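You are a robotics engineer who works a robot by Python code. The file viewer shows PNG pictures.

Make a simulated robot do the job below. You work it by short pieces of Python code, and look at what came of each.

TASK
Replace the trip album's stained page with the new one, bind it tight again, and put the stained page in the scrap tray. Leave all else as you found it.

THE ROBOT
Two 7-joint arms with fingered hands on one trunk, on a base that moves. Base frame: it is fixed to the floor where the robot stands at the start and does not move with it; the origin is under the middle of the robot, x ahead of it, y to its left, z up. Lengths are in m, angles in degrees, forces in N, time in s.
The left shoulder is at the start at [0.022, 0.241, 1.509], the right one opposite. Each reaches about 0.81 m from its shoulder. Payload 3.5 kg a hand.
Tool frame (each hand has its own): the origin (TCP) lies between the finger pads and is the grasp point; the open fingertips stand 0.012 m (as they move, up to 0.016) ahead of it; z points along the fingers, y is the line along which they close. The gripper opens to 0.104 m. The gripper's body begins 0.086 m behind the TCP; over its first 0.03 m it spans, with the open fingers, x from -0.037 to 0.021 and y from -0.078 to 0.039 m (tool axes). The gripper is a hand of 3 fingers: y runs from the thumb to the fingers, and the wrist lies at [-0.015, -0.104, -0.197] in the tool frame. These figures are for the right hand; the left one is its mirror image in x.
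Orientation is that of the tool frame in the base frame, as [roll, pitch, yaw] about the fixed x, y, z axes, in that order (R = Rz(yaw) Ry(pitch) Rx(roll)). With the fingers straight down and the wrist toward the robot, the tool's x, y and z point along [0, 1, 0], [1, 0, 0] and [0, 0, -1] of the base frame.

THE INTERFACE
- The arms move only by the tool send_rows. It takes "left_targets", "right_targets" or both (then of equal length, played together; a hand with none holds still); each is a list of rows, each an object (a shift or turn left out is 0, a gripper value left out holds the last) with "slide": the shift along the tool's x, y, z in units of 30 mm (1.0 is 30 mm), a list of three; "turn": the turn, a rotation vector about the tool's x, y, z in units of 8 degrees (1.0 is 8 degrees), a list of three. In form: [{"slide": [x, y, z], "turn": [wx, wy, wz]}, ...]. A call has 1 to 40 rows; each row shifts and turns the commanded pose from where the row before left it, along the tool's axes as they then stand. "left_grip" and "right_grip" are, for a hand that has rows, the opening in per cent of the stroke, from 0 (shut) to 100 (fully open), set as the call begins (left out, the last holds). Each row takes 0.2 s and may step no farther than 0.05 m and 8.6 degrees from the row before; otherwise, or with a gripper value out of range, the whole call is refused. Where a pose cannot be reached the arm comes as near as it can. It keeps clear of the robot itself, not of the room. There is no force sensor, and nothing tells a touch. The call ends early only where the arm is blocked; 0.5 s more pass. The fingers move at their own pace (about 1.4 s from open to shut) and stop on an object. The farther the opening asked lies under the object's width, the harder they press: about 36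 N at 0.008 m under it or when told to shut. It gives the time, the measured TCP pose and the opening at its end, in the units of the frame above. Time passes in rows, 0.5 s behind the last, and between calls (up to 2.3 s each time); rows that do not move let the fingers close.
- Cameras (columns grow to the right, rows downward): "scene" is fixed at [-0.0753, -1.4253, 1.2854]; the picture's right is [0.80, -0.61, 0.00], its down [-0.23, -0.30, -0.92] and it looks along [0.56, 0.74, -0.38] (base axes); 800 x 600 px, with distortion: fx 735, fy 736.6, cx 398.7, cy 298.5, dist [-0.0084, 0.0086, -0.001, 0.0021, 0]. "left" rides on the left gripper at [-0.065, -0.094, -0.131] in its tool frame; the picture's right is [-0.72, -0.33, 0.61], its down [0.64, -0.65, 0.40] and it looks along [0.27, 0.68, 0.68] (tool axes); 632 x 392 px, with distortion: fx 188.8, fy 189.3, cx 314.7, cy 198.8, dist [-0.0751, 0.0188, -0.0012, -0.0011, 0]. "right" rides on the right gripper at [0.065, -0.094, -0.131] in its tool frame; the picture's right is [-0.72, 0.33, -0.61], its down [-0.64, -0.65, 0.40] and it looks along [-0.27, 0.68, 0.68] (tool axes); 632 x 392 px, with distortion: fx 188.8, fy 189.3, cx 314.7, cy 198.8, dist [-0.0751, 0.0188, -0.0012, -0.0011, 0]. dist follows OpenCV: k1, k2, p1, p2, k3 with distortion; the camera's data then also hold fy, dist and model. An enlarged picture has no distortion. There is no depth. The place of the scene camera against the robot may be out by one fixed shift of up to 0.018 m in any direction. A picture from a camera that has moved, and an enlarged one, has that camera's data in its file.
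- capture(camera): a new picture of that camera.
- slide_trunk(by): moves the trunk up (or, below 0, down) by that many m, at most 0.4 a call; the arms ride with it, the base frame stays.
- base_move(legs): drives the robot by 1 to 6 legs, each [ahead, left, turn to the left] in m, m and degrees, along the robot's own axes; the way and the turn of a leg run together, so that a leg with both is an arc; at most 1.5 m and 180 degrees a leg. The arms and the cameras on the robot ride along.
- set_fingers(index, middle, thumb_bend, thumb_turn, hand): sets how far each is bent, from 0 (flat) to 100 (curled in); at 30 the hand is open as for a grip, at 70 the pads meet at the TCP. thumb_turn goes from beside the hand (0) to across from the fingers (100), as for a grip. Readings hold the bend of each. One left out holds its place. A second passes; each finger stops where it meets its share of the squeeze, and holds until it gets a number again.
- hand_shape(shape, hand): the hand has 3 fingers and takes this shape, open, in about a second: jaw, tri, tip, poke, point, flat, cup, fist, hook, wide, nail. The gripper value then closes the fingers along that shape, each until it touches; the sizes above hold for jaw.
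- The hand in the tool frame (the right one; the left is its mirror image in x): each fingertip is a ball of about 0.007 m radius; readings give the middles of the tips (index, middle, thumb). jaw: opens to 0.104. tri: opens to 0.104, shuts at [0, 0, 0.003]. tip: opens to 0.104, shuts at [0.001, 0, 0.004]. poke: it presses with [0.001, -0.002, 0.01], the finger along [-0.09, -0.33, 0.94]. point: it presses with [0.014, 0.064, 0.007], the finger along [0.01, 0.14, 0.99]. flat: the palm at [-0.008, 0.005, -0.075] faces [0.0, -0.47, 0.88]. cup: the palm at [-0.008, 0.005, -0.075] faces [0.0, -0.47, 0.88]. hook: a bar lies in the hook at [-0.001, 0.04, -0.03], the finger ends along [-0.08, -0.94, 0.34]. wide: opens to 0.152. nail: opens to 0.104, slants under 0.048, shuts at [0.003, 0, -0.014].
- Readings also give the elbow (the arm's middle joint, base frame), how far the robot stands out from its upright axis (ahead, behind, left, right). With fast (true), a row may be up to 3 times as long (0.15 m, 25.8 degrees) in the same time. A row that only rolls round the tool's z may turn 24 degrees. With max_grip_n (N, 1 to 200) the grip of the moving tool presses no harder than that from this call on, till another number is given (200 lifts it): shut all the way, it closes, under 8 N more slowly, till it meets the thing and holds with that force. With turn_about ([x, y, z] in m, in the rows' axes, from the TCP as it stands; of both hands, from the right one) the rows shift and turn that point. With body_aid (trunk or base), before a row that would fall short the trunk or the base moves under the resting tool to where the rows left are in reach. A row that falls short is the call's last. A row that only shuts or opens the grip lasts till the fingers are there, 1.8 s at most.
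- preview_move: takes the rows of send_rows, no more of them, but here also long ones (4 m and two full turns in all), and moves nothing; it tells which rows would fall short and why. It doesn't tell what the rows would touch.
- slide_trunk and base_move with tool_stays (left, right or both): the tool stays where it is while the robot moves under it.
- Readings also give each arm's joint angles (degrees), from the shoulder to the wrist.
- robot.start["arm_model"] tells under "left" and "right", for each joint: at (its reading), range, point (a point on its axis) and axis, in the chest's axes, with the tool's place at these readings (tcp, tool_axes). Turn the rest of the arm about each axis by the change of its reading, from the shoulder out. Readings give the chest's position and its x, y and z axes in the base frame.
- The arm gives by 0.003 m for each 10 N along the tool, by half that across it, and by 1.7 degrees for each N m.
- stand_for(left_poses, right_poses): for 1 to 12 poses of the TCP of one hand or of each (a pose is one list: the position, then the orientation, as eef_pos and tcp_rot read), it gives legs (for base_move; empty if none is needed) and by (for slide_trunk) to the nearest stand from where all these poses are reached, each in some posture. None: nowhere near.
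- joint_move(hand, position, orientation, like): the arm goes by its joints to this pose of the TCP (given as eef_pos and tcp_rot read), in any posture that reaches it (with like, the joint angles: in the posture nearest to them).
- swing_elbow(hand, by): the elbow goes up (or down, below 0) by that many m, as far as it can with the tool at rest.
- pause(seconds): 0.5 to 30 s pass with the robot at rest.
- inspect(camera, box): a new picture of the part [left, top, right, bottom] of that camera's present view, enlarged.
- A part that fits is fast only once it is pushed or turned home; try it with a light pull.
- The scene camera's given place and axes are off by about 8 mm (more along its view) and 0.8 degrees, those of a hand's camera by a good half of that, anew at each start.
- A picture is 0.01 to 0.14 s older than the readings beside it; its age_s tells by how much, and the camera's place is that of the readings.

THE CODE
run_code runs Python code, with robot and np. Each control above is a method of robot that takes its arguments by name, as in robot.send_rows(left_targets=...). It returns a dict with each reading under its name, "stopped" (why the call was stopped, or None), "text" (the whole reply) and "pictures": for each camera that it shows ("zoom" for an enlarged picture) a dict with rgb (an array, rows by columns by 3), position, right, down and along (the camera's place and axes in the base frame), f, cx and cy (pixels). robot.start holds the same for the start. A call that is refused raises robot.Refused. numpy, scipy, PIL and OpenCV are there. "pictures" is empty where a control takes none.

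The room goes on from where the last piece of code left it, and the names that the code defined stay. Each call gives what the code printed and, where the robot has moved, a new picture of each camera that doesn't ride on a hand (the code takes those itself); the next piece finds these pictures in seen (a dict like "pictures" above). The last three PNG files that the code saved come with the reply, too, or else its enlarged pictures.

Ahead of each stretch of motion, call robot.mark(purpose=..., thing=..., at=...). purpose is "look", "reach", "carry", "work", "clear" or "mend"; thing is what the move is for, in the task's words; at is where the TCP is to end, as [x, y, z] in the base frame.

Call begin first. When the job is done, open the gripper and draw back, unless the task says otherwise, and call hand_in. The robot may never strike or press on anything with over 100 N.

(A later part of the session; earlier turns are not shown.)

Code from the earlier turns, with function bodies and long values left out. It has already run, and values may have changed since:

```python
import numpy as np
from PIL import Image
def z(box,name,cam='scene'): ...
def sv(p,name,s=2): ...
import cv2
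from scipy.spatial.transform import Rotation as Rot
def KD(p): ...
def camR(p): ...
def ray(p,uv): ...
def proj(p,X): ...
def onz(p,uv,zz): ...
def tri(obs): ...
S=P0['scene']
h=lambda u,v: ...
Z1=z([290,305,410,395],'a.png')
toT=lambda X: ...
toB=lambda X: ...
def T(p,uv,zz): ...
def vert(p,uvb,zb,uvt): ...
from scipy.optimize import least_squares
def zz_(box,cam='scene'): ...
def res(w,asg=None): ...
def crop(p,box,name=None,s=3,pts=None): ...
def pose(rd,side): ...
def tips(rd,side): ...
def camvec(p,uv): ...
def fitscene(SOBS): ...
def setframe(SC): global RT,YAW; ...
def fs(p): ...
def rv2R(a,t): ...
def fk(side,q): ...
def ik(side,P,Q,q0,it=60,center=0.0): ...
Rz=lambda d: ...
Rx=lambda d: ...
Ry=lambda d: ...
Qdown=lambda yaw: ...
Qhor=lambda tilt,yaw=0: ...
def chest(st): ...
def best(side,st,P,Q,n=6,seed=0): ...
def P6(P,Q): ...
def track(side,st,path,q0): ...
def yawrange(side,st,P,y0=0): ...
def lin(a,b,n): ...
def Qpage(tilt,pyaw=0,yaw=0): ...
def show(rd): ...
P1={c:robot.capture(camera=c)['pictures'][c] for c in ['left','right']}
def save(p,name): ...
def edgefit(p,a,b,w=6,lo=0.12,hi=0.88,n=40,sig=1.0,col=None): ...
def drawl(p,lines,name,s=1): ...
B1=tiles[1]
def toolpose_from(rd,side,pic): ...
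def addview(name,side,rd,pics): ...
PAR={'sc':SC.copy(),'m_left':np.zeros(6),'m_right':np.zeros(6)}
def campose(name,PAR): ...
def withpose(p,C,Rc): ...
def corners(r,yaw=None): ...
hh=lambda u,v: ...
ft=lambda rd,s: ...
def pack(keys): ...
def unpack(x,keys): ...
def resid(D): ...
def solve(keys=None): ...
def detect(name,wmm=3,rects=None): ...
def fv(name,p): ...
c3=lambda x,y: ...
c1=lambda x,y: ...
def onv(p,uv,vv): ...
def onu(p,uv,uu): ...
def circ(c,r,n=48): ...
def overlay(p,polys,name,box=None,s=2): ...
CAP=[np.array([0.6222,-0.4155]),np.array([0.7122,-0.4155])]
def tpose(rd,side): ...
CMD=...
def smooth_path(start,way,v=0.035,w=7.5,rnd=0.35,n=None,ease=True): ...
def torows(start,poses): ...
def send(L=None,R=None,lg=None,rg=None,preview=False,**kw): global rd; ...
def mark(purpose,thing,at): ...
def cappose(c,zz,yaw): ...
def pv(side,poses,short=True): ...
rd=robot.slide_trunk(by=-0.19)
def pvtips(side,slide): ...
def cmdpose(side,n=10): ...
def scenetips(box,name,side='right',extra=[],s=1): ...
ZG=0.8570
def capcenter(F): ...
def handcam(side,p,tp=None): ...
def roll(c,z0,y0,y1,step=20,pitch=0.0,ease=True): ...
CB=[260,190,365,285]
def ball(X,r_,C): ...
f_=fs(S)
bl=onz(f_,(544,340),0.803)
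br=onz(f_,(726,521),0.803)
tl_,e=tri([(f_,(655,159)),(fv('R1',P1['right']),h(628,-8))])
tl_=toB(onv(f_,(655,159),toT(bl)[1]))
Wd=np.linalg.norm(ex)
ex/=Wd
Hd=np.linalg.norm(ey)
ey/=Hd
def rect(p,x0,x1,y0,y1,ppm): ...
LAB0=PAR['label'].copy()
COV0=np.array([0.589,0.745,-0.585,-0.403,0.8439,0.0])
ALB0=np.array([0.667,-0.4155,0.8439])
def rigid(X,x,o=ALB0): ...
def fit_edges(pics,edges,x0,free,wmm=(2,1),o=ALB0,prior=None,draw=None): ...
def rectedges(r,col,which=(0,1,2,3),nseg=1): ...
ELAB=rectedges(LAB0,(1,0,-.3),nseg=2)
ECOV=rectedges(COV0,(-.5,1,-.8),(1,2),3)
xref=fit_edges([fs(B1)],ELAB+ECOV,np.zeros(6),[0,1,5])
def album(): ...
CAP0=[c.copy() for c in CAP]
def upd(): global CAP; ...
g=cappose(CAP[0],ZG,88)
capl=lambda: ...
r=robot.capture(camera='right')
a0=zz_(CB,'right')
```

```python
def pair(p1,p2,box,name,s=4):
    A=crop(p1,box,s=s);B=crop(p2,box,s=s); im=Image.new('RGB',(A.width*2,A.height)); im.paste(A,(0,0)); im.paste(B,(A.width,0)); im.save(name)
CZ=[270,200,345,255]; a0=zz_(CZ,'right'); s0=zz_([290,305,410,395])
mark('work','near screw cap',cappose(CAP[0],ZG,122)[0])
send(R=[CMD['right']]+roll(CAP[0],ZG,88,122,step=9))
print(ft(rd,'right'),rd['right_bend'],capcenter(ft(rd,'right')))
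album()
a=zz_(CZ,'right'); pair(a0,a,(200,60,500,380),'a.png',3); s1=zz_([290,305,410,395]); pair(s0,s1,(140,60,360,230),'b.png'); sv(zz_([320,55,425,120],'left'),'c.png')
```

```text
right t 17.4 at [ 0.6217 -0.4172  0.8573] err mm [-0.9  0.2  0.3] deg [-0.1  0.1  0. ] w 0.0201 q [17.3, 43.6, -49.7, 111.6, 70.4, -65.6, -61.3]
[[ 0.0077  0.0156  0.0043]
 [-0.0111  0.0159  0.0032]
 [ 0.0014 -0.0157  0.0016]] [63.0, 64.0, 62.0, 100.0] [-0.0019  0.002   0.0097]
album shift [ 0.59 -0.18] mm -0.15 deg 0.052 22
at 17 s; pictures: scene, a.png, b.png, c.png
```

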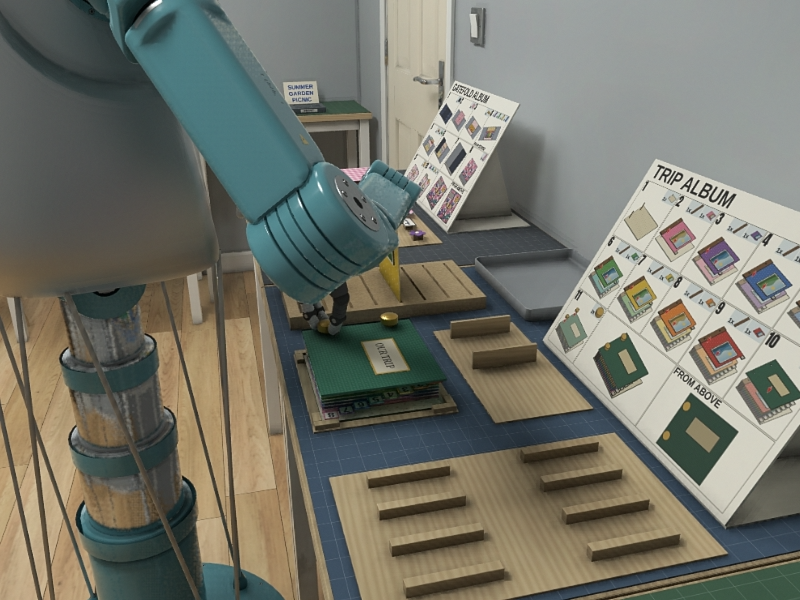

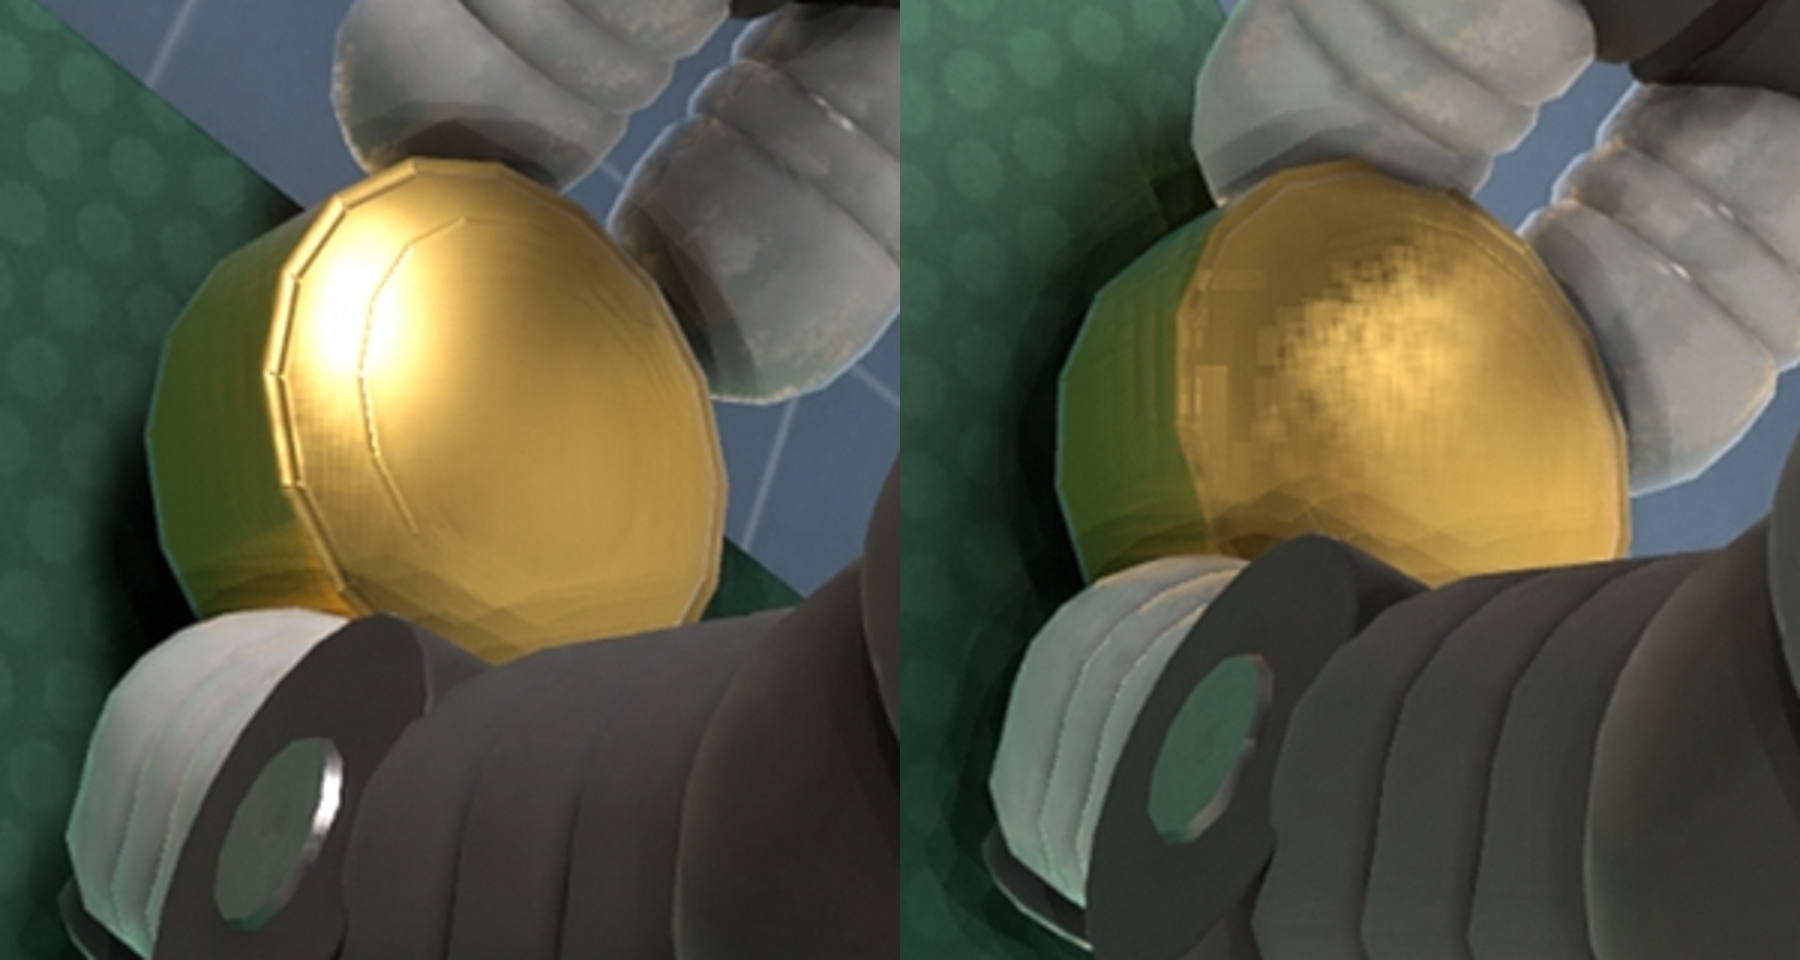

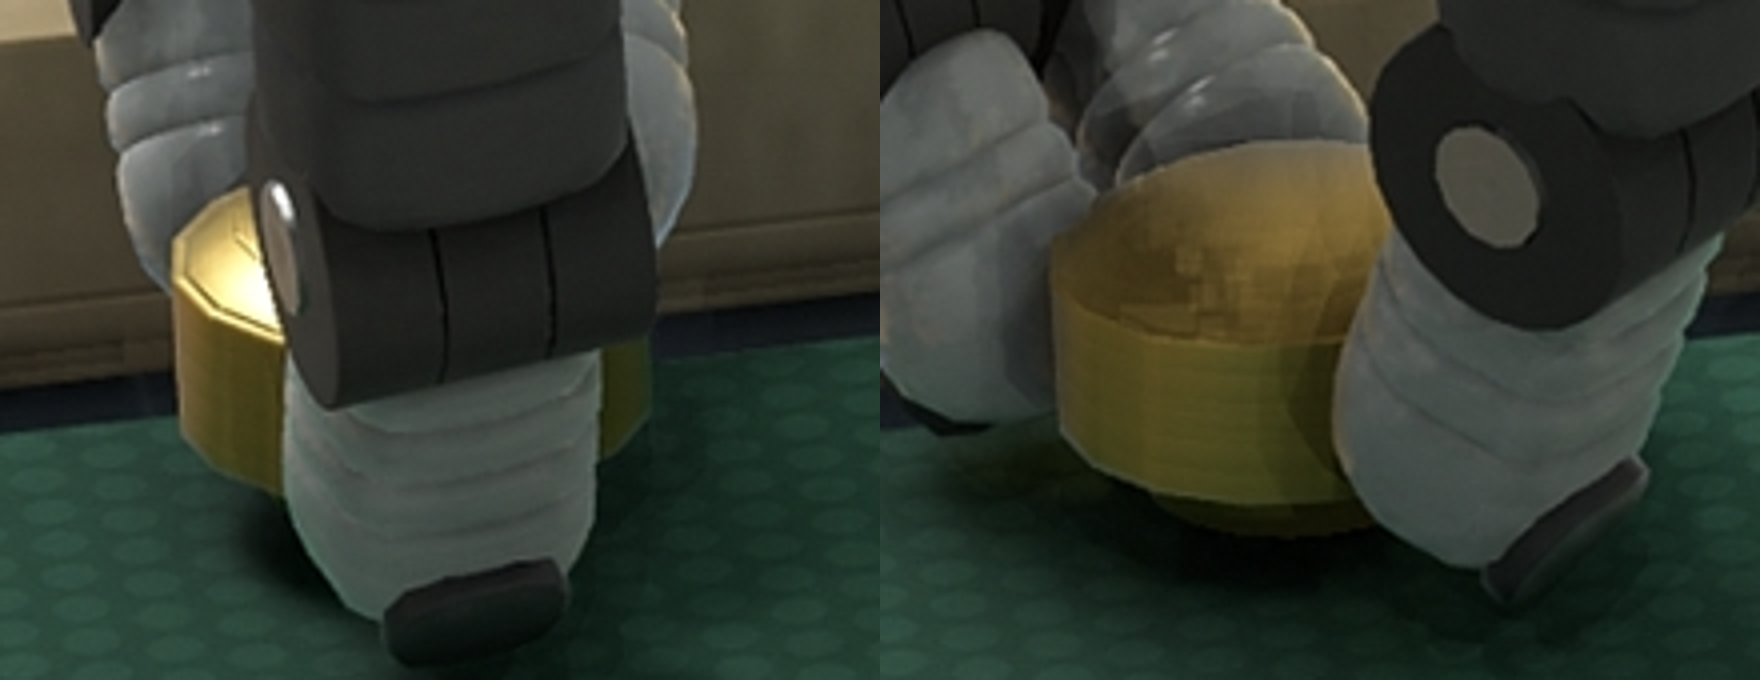

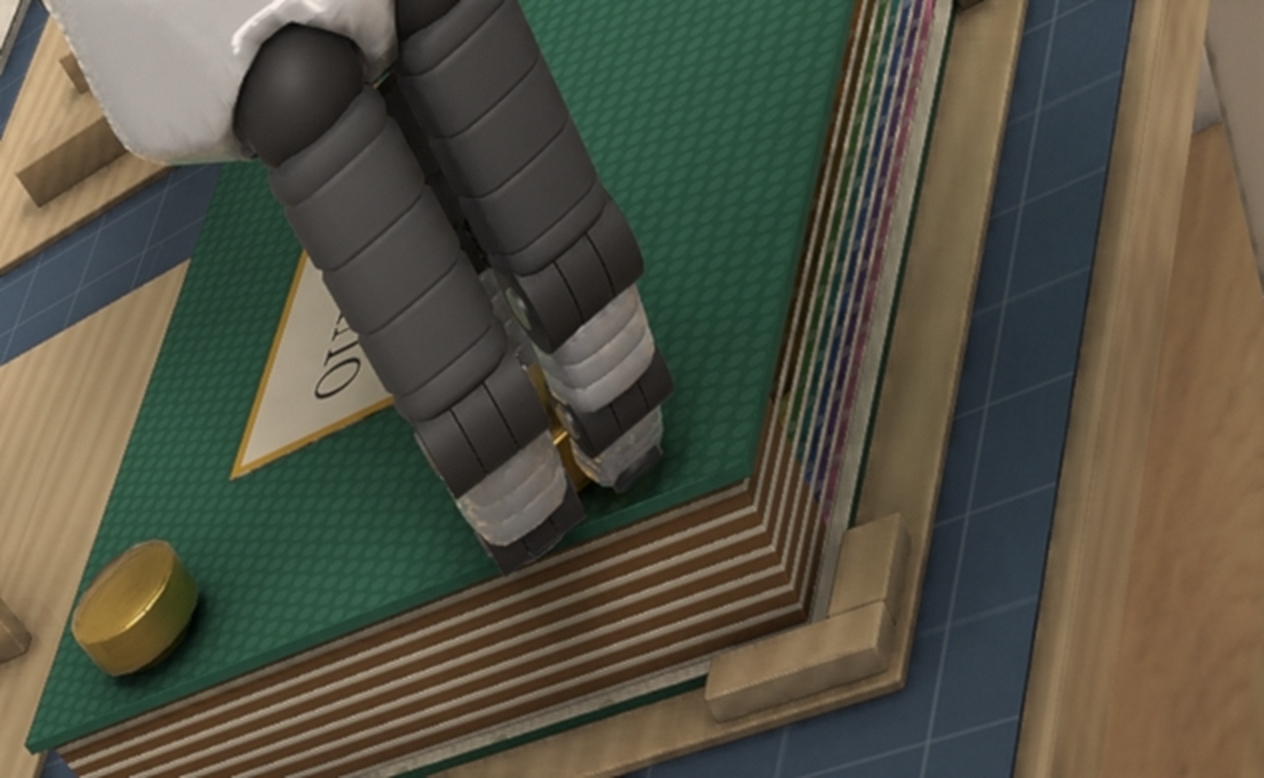

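```python
a0=a; s0=s1
mark('work','near screw cap',cappose(CAP[0],ZG,156)[0])
send(R=roll(CAP[0],ZG,122,156,step=12))
print(ft(rd,'right'),rd['right_bend'],capcenter(ft(rd,'right')))
try: album()
except Exception as e: print(e)
a=zz_(CZ,'right'); pair(a0,a,(200,60,500,380),'a.png',3); s1=zz_([290,305,410,395]); pair(s0,s1,(140,60,360,230),'b.png'); sv(zz_([320,55,425,120],'left'),'c.png')
```

```text
right t 18.7 at [ 0.6227 -0.4167  0.8566] err mm [-0.7  0.6 -0.4] deg [ 0.2  0.5 -0.1] w 0.0204 q [30.1, 36.3, -58.2, 100.7, 79.3, -84.0, -89.0]
[[ 0.0061  0.0179  0.0036]
 [-0.0111  0.0159  0.0032]
 [-0.0014 -0.0158  0.0018]] [62.0, 64.0, 62.0, 100.0] [-0.0008  0.0024  0.0099]
album shift [0.51 0.12] mm -0.31 deg 0.059 22
at 19 s; pictures: scene, a.png, b.png, c.png
```

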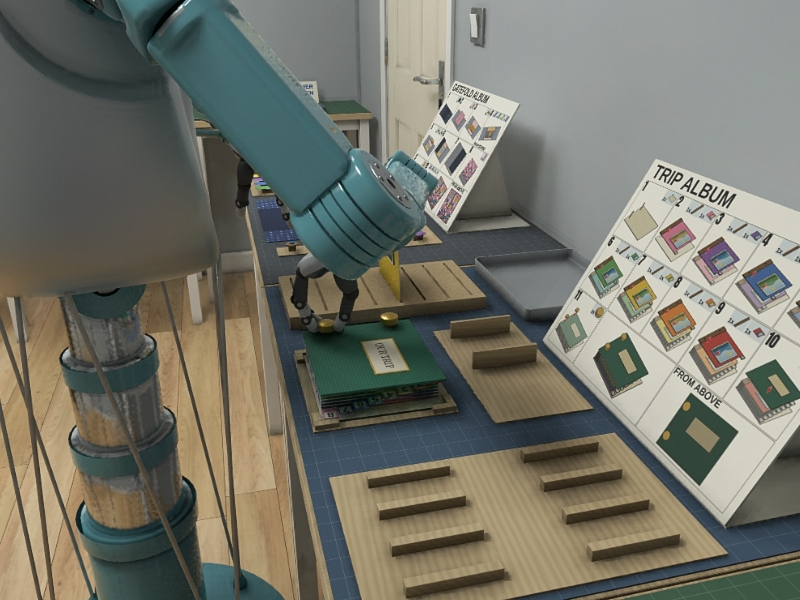

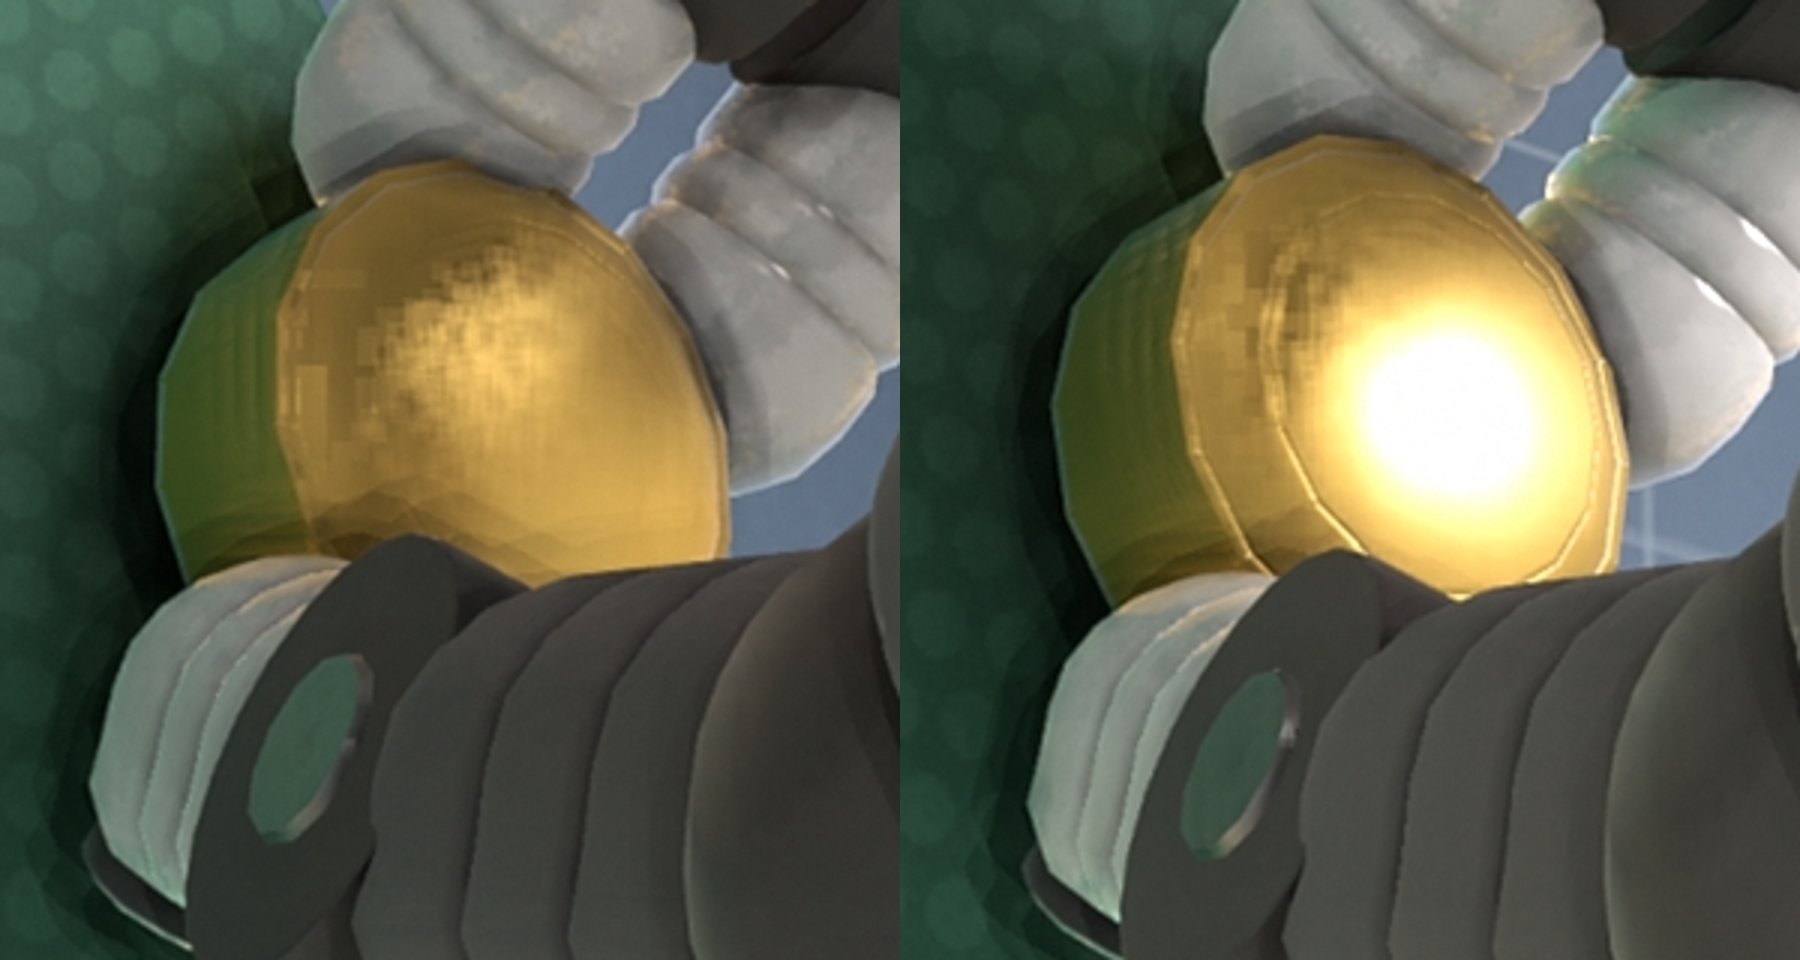

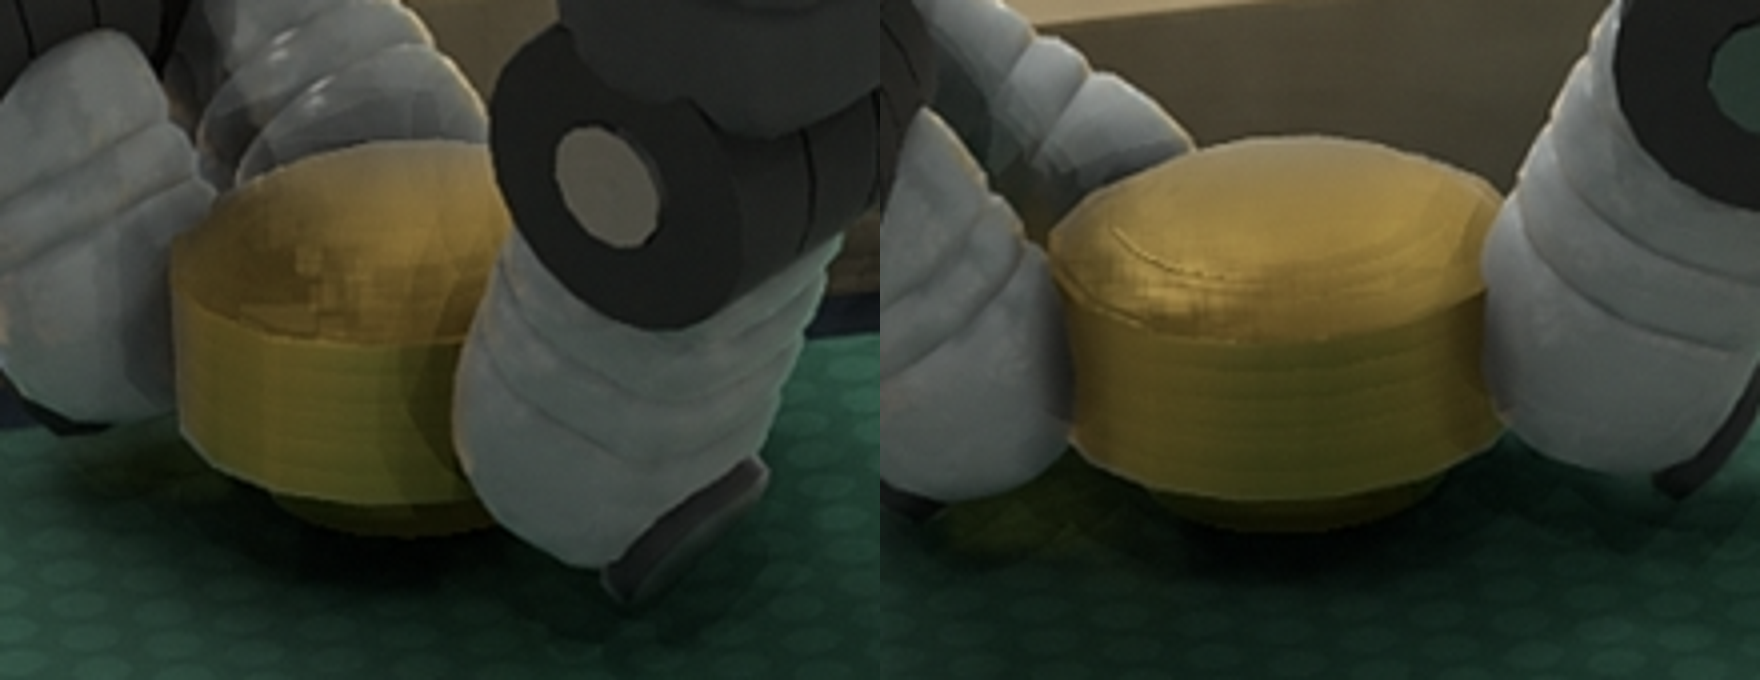

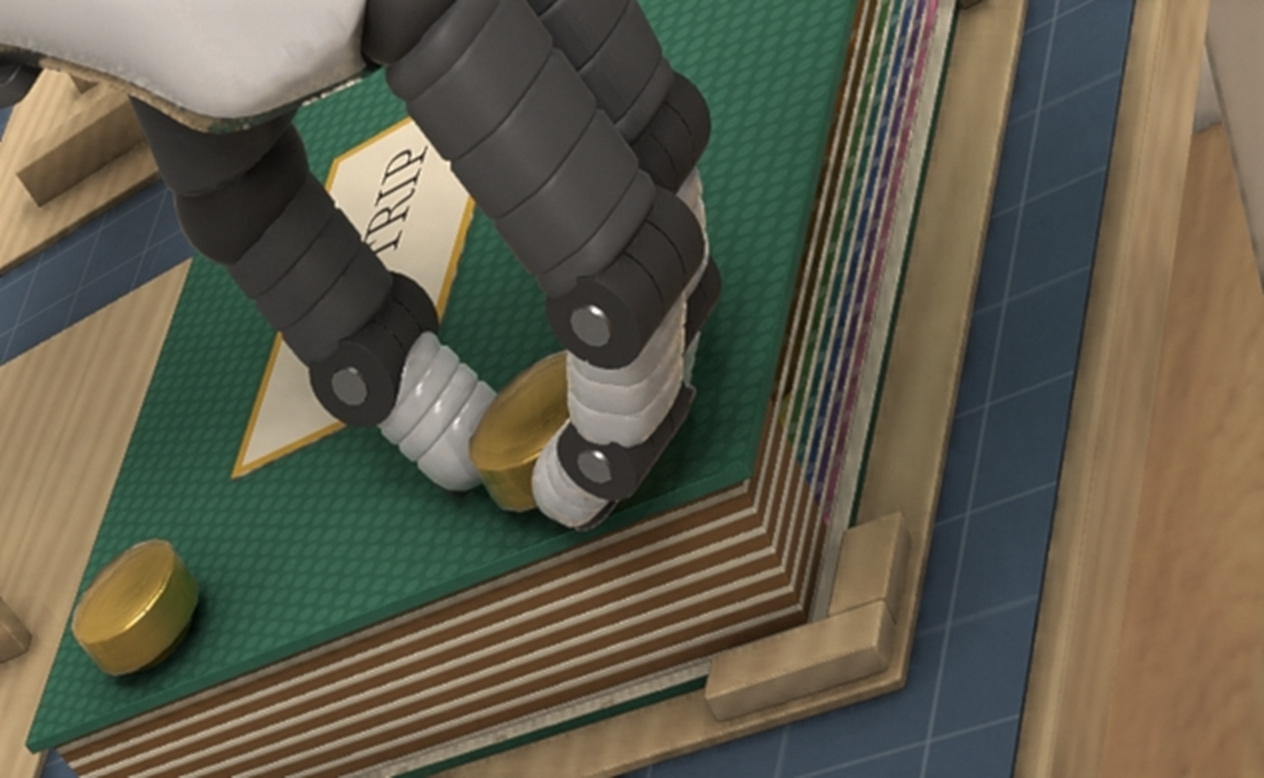

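```python
def phase(pic,tp,top,low):
    q=handcam('right',pic,tp); cv=lambda x,y:(200+(x+.5)/3-.5,60+(y+.5)/3-.5)
    X=np.array([T(q,cv(*v),0.8570)[:2] for v in top]); Y=np.array([T(q,cv(*v),0.8489)[:2] for v in low])
    s=least_squares(lambda c:np.linalg.norm(X-c[:2],axis=1)-c[2],[*X.mean(0),.012]).x
    an=np.degrees(np.arctan2(*(np.r_[X,Y]-s[:2]).T[::-1])); print(s,(an%22.5).round(1),'mean',(np.degrees(np.angle(np.exp(1j*np.radians(an*16)).mean()))/16%22.5).round(1))
phase(a,cappose(CAP[0],ZG,88),[(417,158),(497,166),(333,197),(282,275),(266,375),(285,487),(727,490),(705,385)],[(170,330),(146,437),(162,548)])
phase(a,cappose(CAP[0],ZG,122),[(462,158),(385,166),(318,213),(282,305),(278,425),(728,437)],[(197,295),(162,380),(158,487)])
phase(a,cappose(CAP[0],ZG,156),[(420,135),(336,172),(287,248),(274,345),(297,455),(730,465),(703,360)],[(175,310),(154,405),(170,517)])
X=np.array([T(fs(Z1),c1(*v),0.8572)[:2] for v in [(160,270),(200,308),(265,338),(338,352),(432,349),(522,328),(597,295),(634,226)]])
print((np.degrees(np.arctan2(*(X-CAP0[0]).T[::-1]))%22.5).round(1))
```

```text
[ 0.6236 -0.415   0.0126] [0.9 2.5 3.3 3.6 2.8 2.3 1.1 1.1 3.9 4.6 3. ] mean 2.7
[ 0.6229 -0.4143  0.0127] [ 2.6  0.7 22.2 22.4  2.1  0.9  6.5  4.8  3.6] mean 2.2
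[ 0.6206 -0.4148  0.0124] [2.3 5.1 5.1 3.7 3.5 0.4 0.7 6.7 5.  4. ] mean 3.7
[15.6 18.8  0.1 21.2 22.2  2.2  5.9  1.9]
at 19 s; pictures: none, as the robot has not moved
```

```python
a0=a; s0=s1
x=upd()
g=cappose(CAP[0],ZG,156)
mark('work','near screw cap',cappose(CAP[0],ZG,190)[0])
send(R=[g,g,g],rg=14.5)
print(ft(rd,'right'),rd['right_bend'],capcenter(ft(rd,'right')))
send(R=roll(CAP[0],ZG,156,190,step=9))
print(ft(rd,'right'),rd['right_bend'],capcenter(ft(rd,'right')))
try: album()
except Exception as e: print(e)
a=zz_(CZ,'right'); pair(a0,a,(200,60,500,380),'a.png',3); s1=zz_([290,305,410,395]); pair(s0,s1,(140,60,360,230),'b.png'); sv(zz_([320,55,425,120],'left'),'c.png')
```

```text
album shift [0.51 0.12] mm -0.31 deg 0.059 22
[array([ 0.6227, -0.4151]), array([ 0.7127, -0.4156])]
right t 19.9 at [ 0.6224 -0.4165  0.8564] err mm [-0.9 -0.2 -0.6] deg [ 0.1  0.4 -0.2] w 0.0173 q [30.1, 36.3, -58.2, 100.7, 79.2, -84.0, -88.8]
[[ 0.0052  0.0167  0.0041]
 [-0.0108  0.0136  0.0027]
 [-0.0014 -0.0147  0.0021]] [62.0, 65.0, 63.0, 100.0] [-0.0003  0.0021  0.0086]
right t 21.4 at [ 0.624  -0.4186  0.856 ] err mm [ 0.2 -2.9 -1. ] deg [-0.3  0.5 -0.4] w 0.0169 q [39.4, 28.1, -68.3, 93.6, 78.4, -99.5, -111.2]
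[[ 0.0054  0.0156  0.0039]
 [-0.0114  0.015   0.0036]
 [ 0.004  -0.0151  0.0021]] [63.0, 65.0, 64.0, 100.0] [-0.0025  0.0013  0.0093]
album shift [ 0.54 -0.05] mm 0.05 deg 0.059 22
at 21 s; pictures: scene, a.png, b.png, c.png
```

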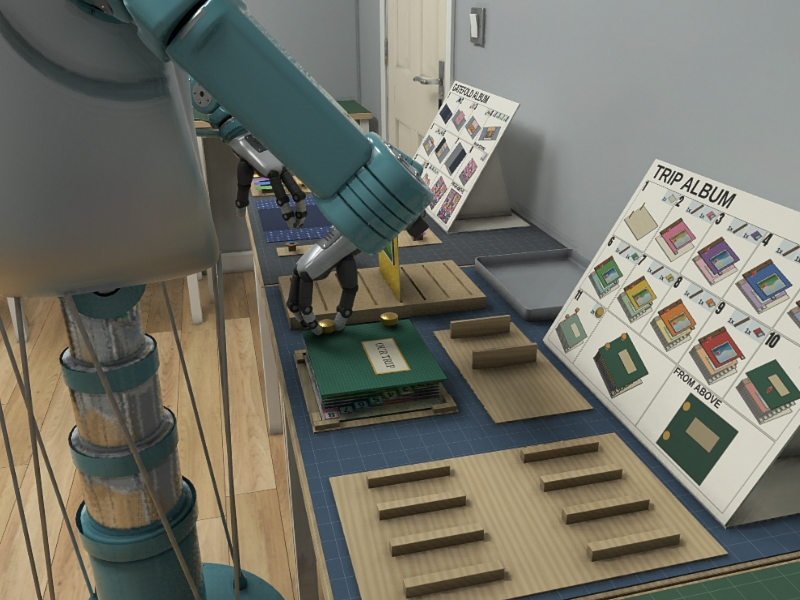

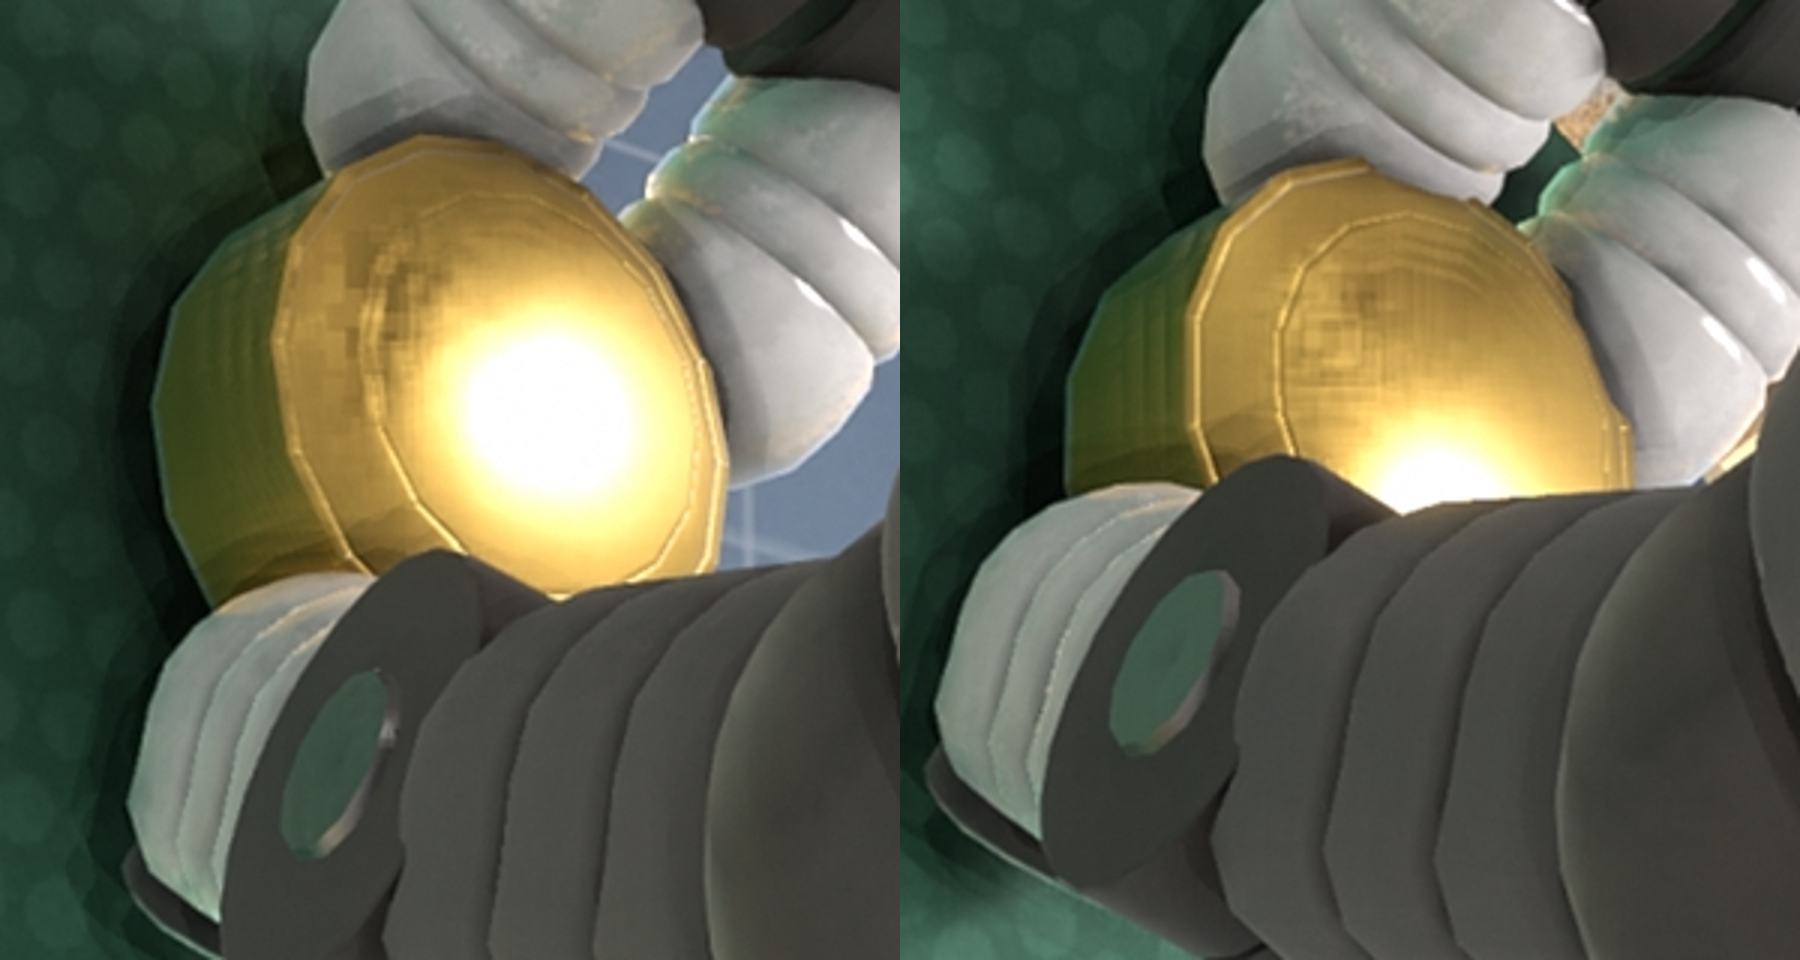

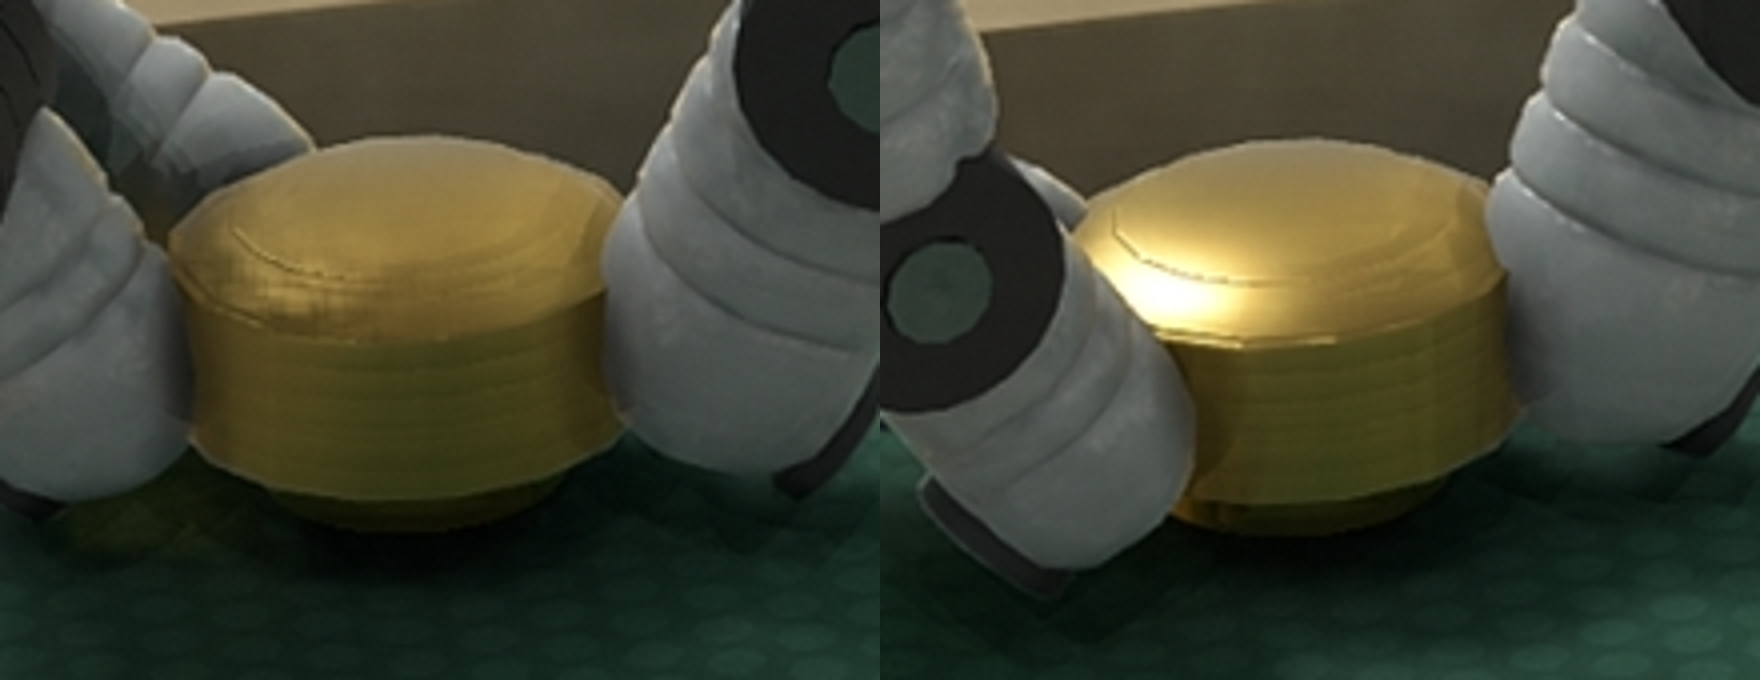

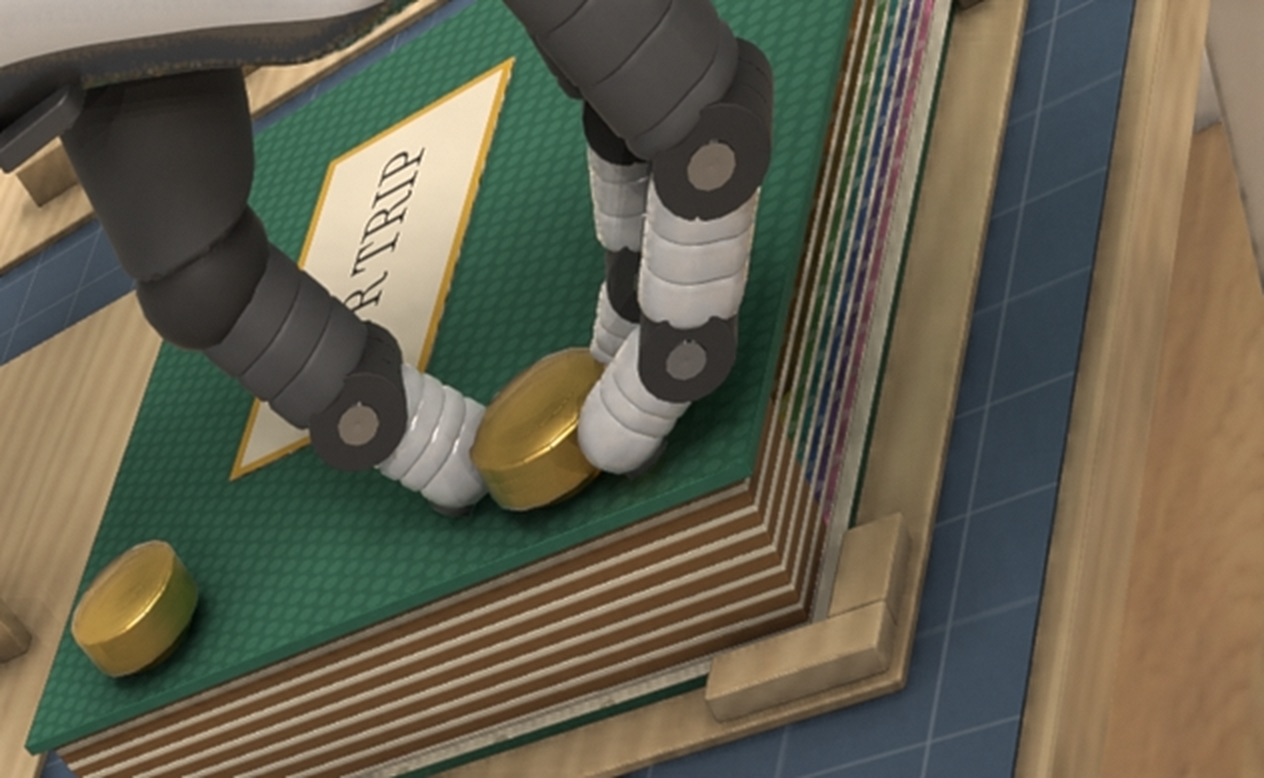

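```python
sv(zz_([395,75,528,235]),'a.png',1.5)
p=zz_([370,305,410,335]); save(p,'b.png')
Image.fromarray(rect(fs(zz_([560,300,693,400])),0.08,0.25,0,0.11,7000)).save('c.png')
```

```text
at 21 s; pictures: a.png, b.png, c.png
```

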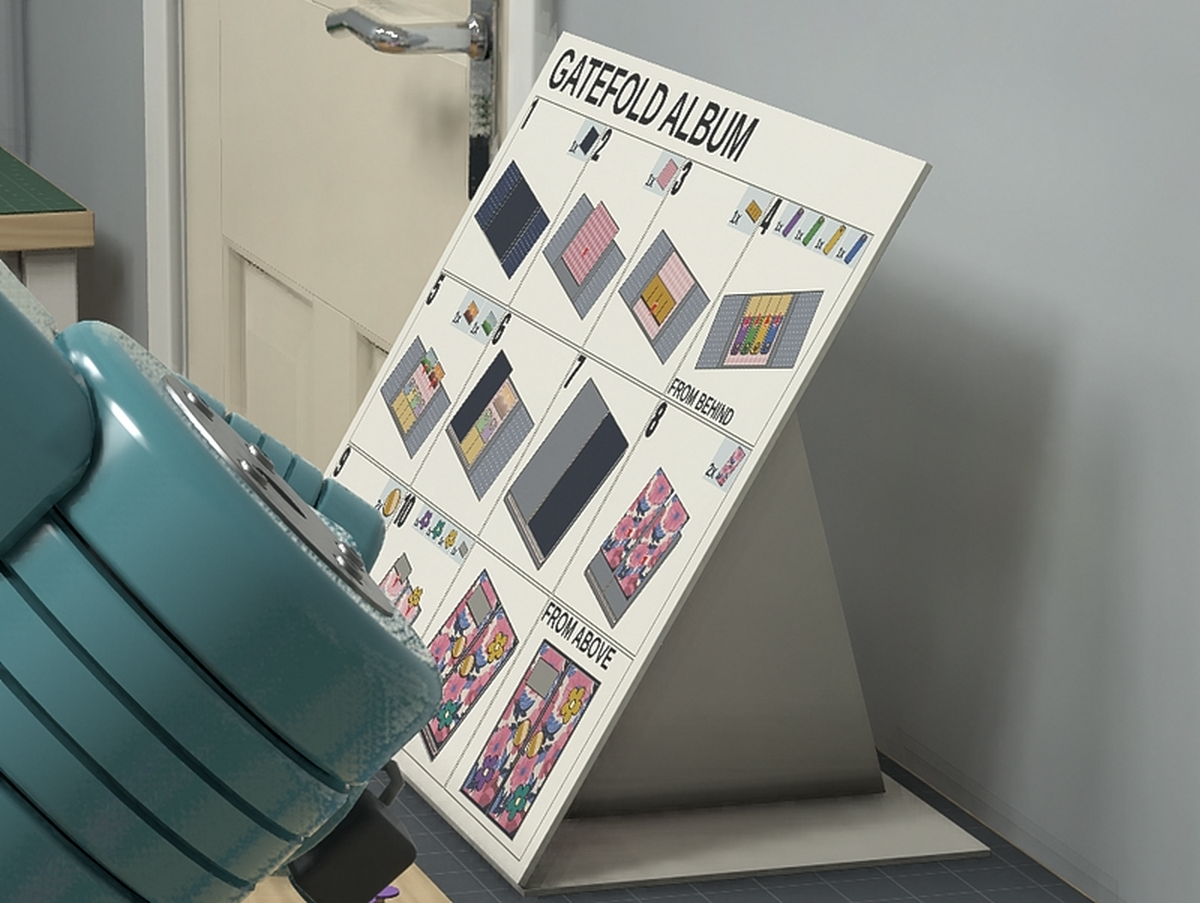

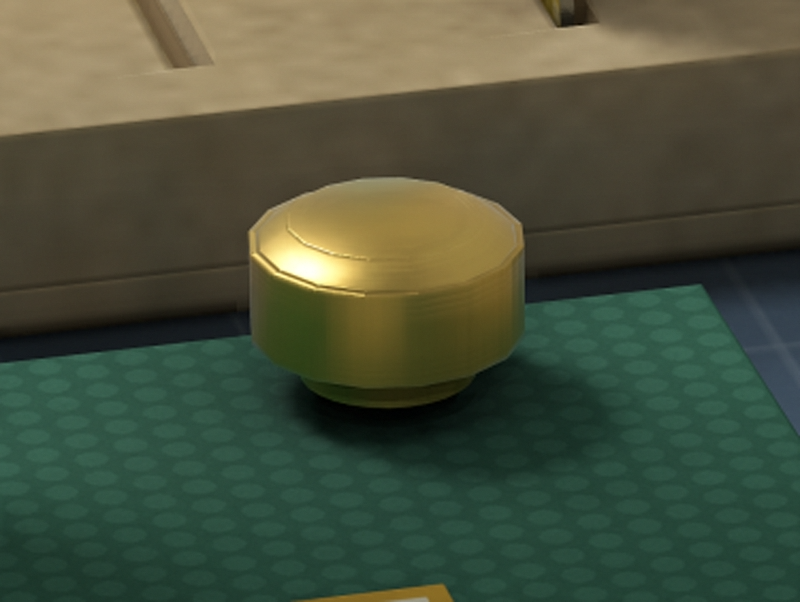

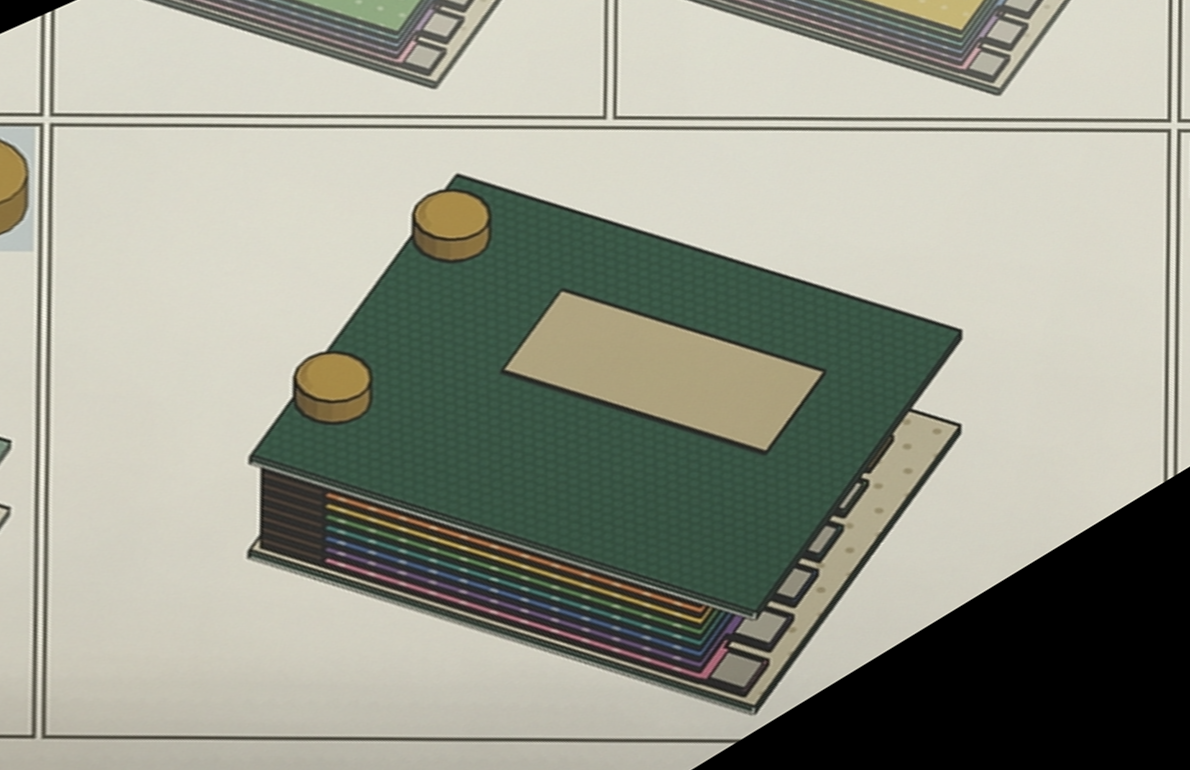

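```python
def capposeL(c,zz,yaw):
    Q=Qdown(yaw); return np.array([c[0],c[1],zz])-Q@np.array([0.0015,0.001,0]),Q
QP=Rx(22)@Qdown(90); print(QP)
PRESS=np.array([0.667,-0.487,0.8439+0.0135])
w1=smooth_path(CMD['right'],[cappose(CAP[0],0.885,185),(PRESS+[0,0,.035],QP)],v=.025,w=8)
print(len(w1),pv('right',w1))
for yaw in [-60,-45,-30]:
  for c in CAP:
    pL=smooth_path(CMD['left'],[capposeL(c,0.9,yaw),capposeL(c,ZG,yaw)],v=.04)
    Rr=[w1[-1]]+[(PRESS,QP)]*(len(pL)-1)
    r=robot.preview_move(left_targets=torows(CMD['left'],pL),right_targets=torows(CMD['right'],Rr)); print(yaw,c,r['text'].split('\nleft fing')[0][:400])
```

```text
[[-1.      0.      0.    ]
 [ 0.      0.9272  0.3746]
 [ 0.      0.3746 -0.9272]]
15 every row is in reach
-60 [ 0.6227 -0.4151] every row is in reach
-60 [ 0.7127 -0.4156] every row is in reach
-45 [ 0.6227 -0.4151] every row is in reach
-45 [ 0.7127 -0.4156] every row is in reach
-30 [ 0.6227 -0.4151] every row is in reach
-30 [ 0.7127 -0.4156] every row is in reach
at 21 s; pictures: scene
```

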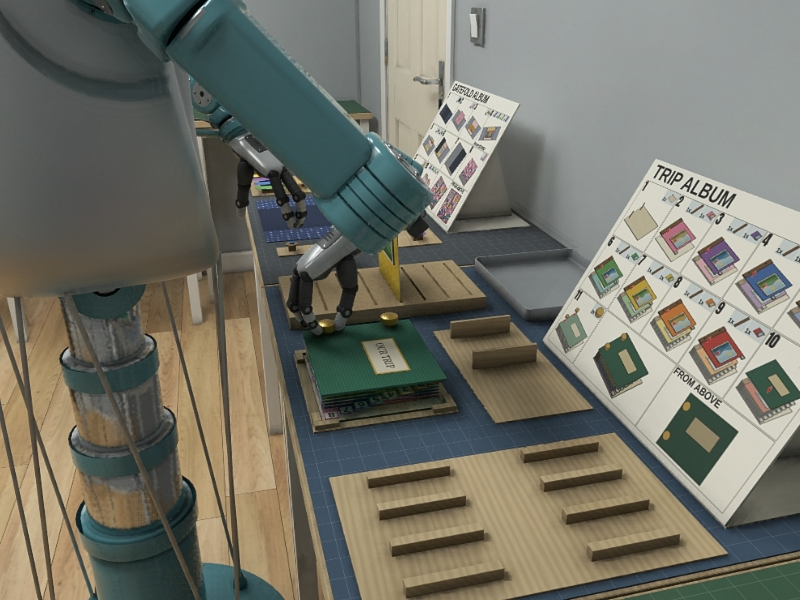

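```python
QP=Rx(28)@Qdown(90); PRESS=np.array([0.667,-0.492,0.8540])
w1=[CMD['right']]*2+smooth_path(CMD['right'],[cappose(CAP[0],0.885,185),(PRESS+[0,0,.035],QP)],v=.025,w=8)
print(pv('right',w1))
pL=smooth_path(CMD['left'],[capposeL(CAP[0],0.895,-22)],v=.035)
r=robot.preview_move(left_targets=torows(CMD['left'],pL+[capposeL(CAP[0],ZG,-22)]),right_targets=torows(CMD['right'],[w1[-1]]+[(PRESS,QP)]*len(pL))); print(r['text'][:300])
assert 'fall short' not in r['text']
mark('reach','album cover, to hold it down',PRESS)
send(R=w1,rg=36)
pR=smooth_path(CMD['right'],[(PRESS+[0,0,.008],QP),(PRESS,QP)],n=8)
mark('reach','near cap',capposeL(CAP[0],0.895,-22)[0])
send(L=pL,R=pR,lg=38,rg=0,max_grip_n=20)
print(ft(rd,'right'))
upd()
sv(zz_([250,130,420,300],'left'),'a.png'); save(zz_([270,230,450,400]),'b.png')
```

```text
every row is in reach
every row is in reach
left fingertips at the last pose, as now bent (base frame): [[0.438, -0.676, 0.853], [0.451, -0.665, 0.852], [0.361, -0.588, 0.855]]
right fingertips at the last pose, as now bent (base frame): [[0.414, -0.701, 0.859], [0.429, -0.709, 0.859], [0.405, -0.727, 0.845]]
right t 26.3 at [ 0.6674 -0.4916  0.8895] err mm [0.4 0.4 0.5] deg [-0.2  0.4 -0.2] w 0.0378 q [-15.1, 57.7, -20.2, 105.7, 124.0, -40.5, -98.2]
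left t 29.3 at [ 0.622  -0.4186  0.894 ] err mm [ 0.8 -2.4 -1. ] deg [ 0.3 -0.1  0. ] w 0.0397 q [22.7, 0.3, -76.5, 103.5, -4.1, -78.6, 39.8]
right t 29.3 at [ 0.6672 -0.494   0.8555] err mm [ 0.2 -2.   1.5] deg [-0.1  0.4  0. ] w 0.0 q [-13.0, 52.3, -21.8, 98.4, 122.9, -44.0, -102.7]
[[ 0.0074  0.0045  0.0049]
 [-0.0102  0.0027  0.0022]
 [-0.0001 -0.0009  0.0009]]
album shift [0.77 1.62] mm 0.09 deg 0.026 14
[array([ 0.623 , -0.4139]), array([ 0.713 , -0.4138])]
at 29 s; pictures: scene, a.png, b.png
```

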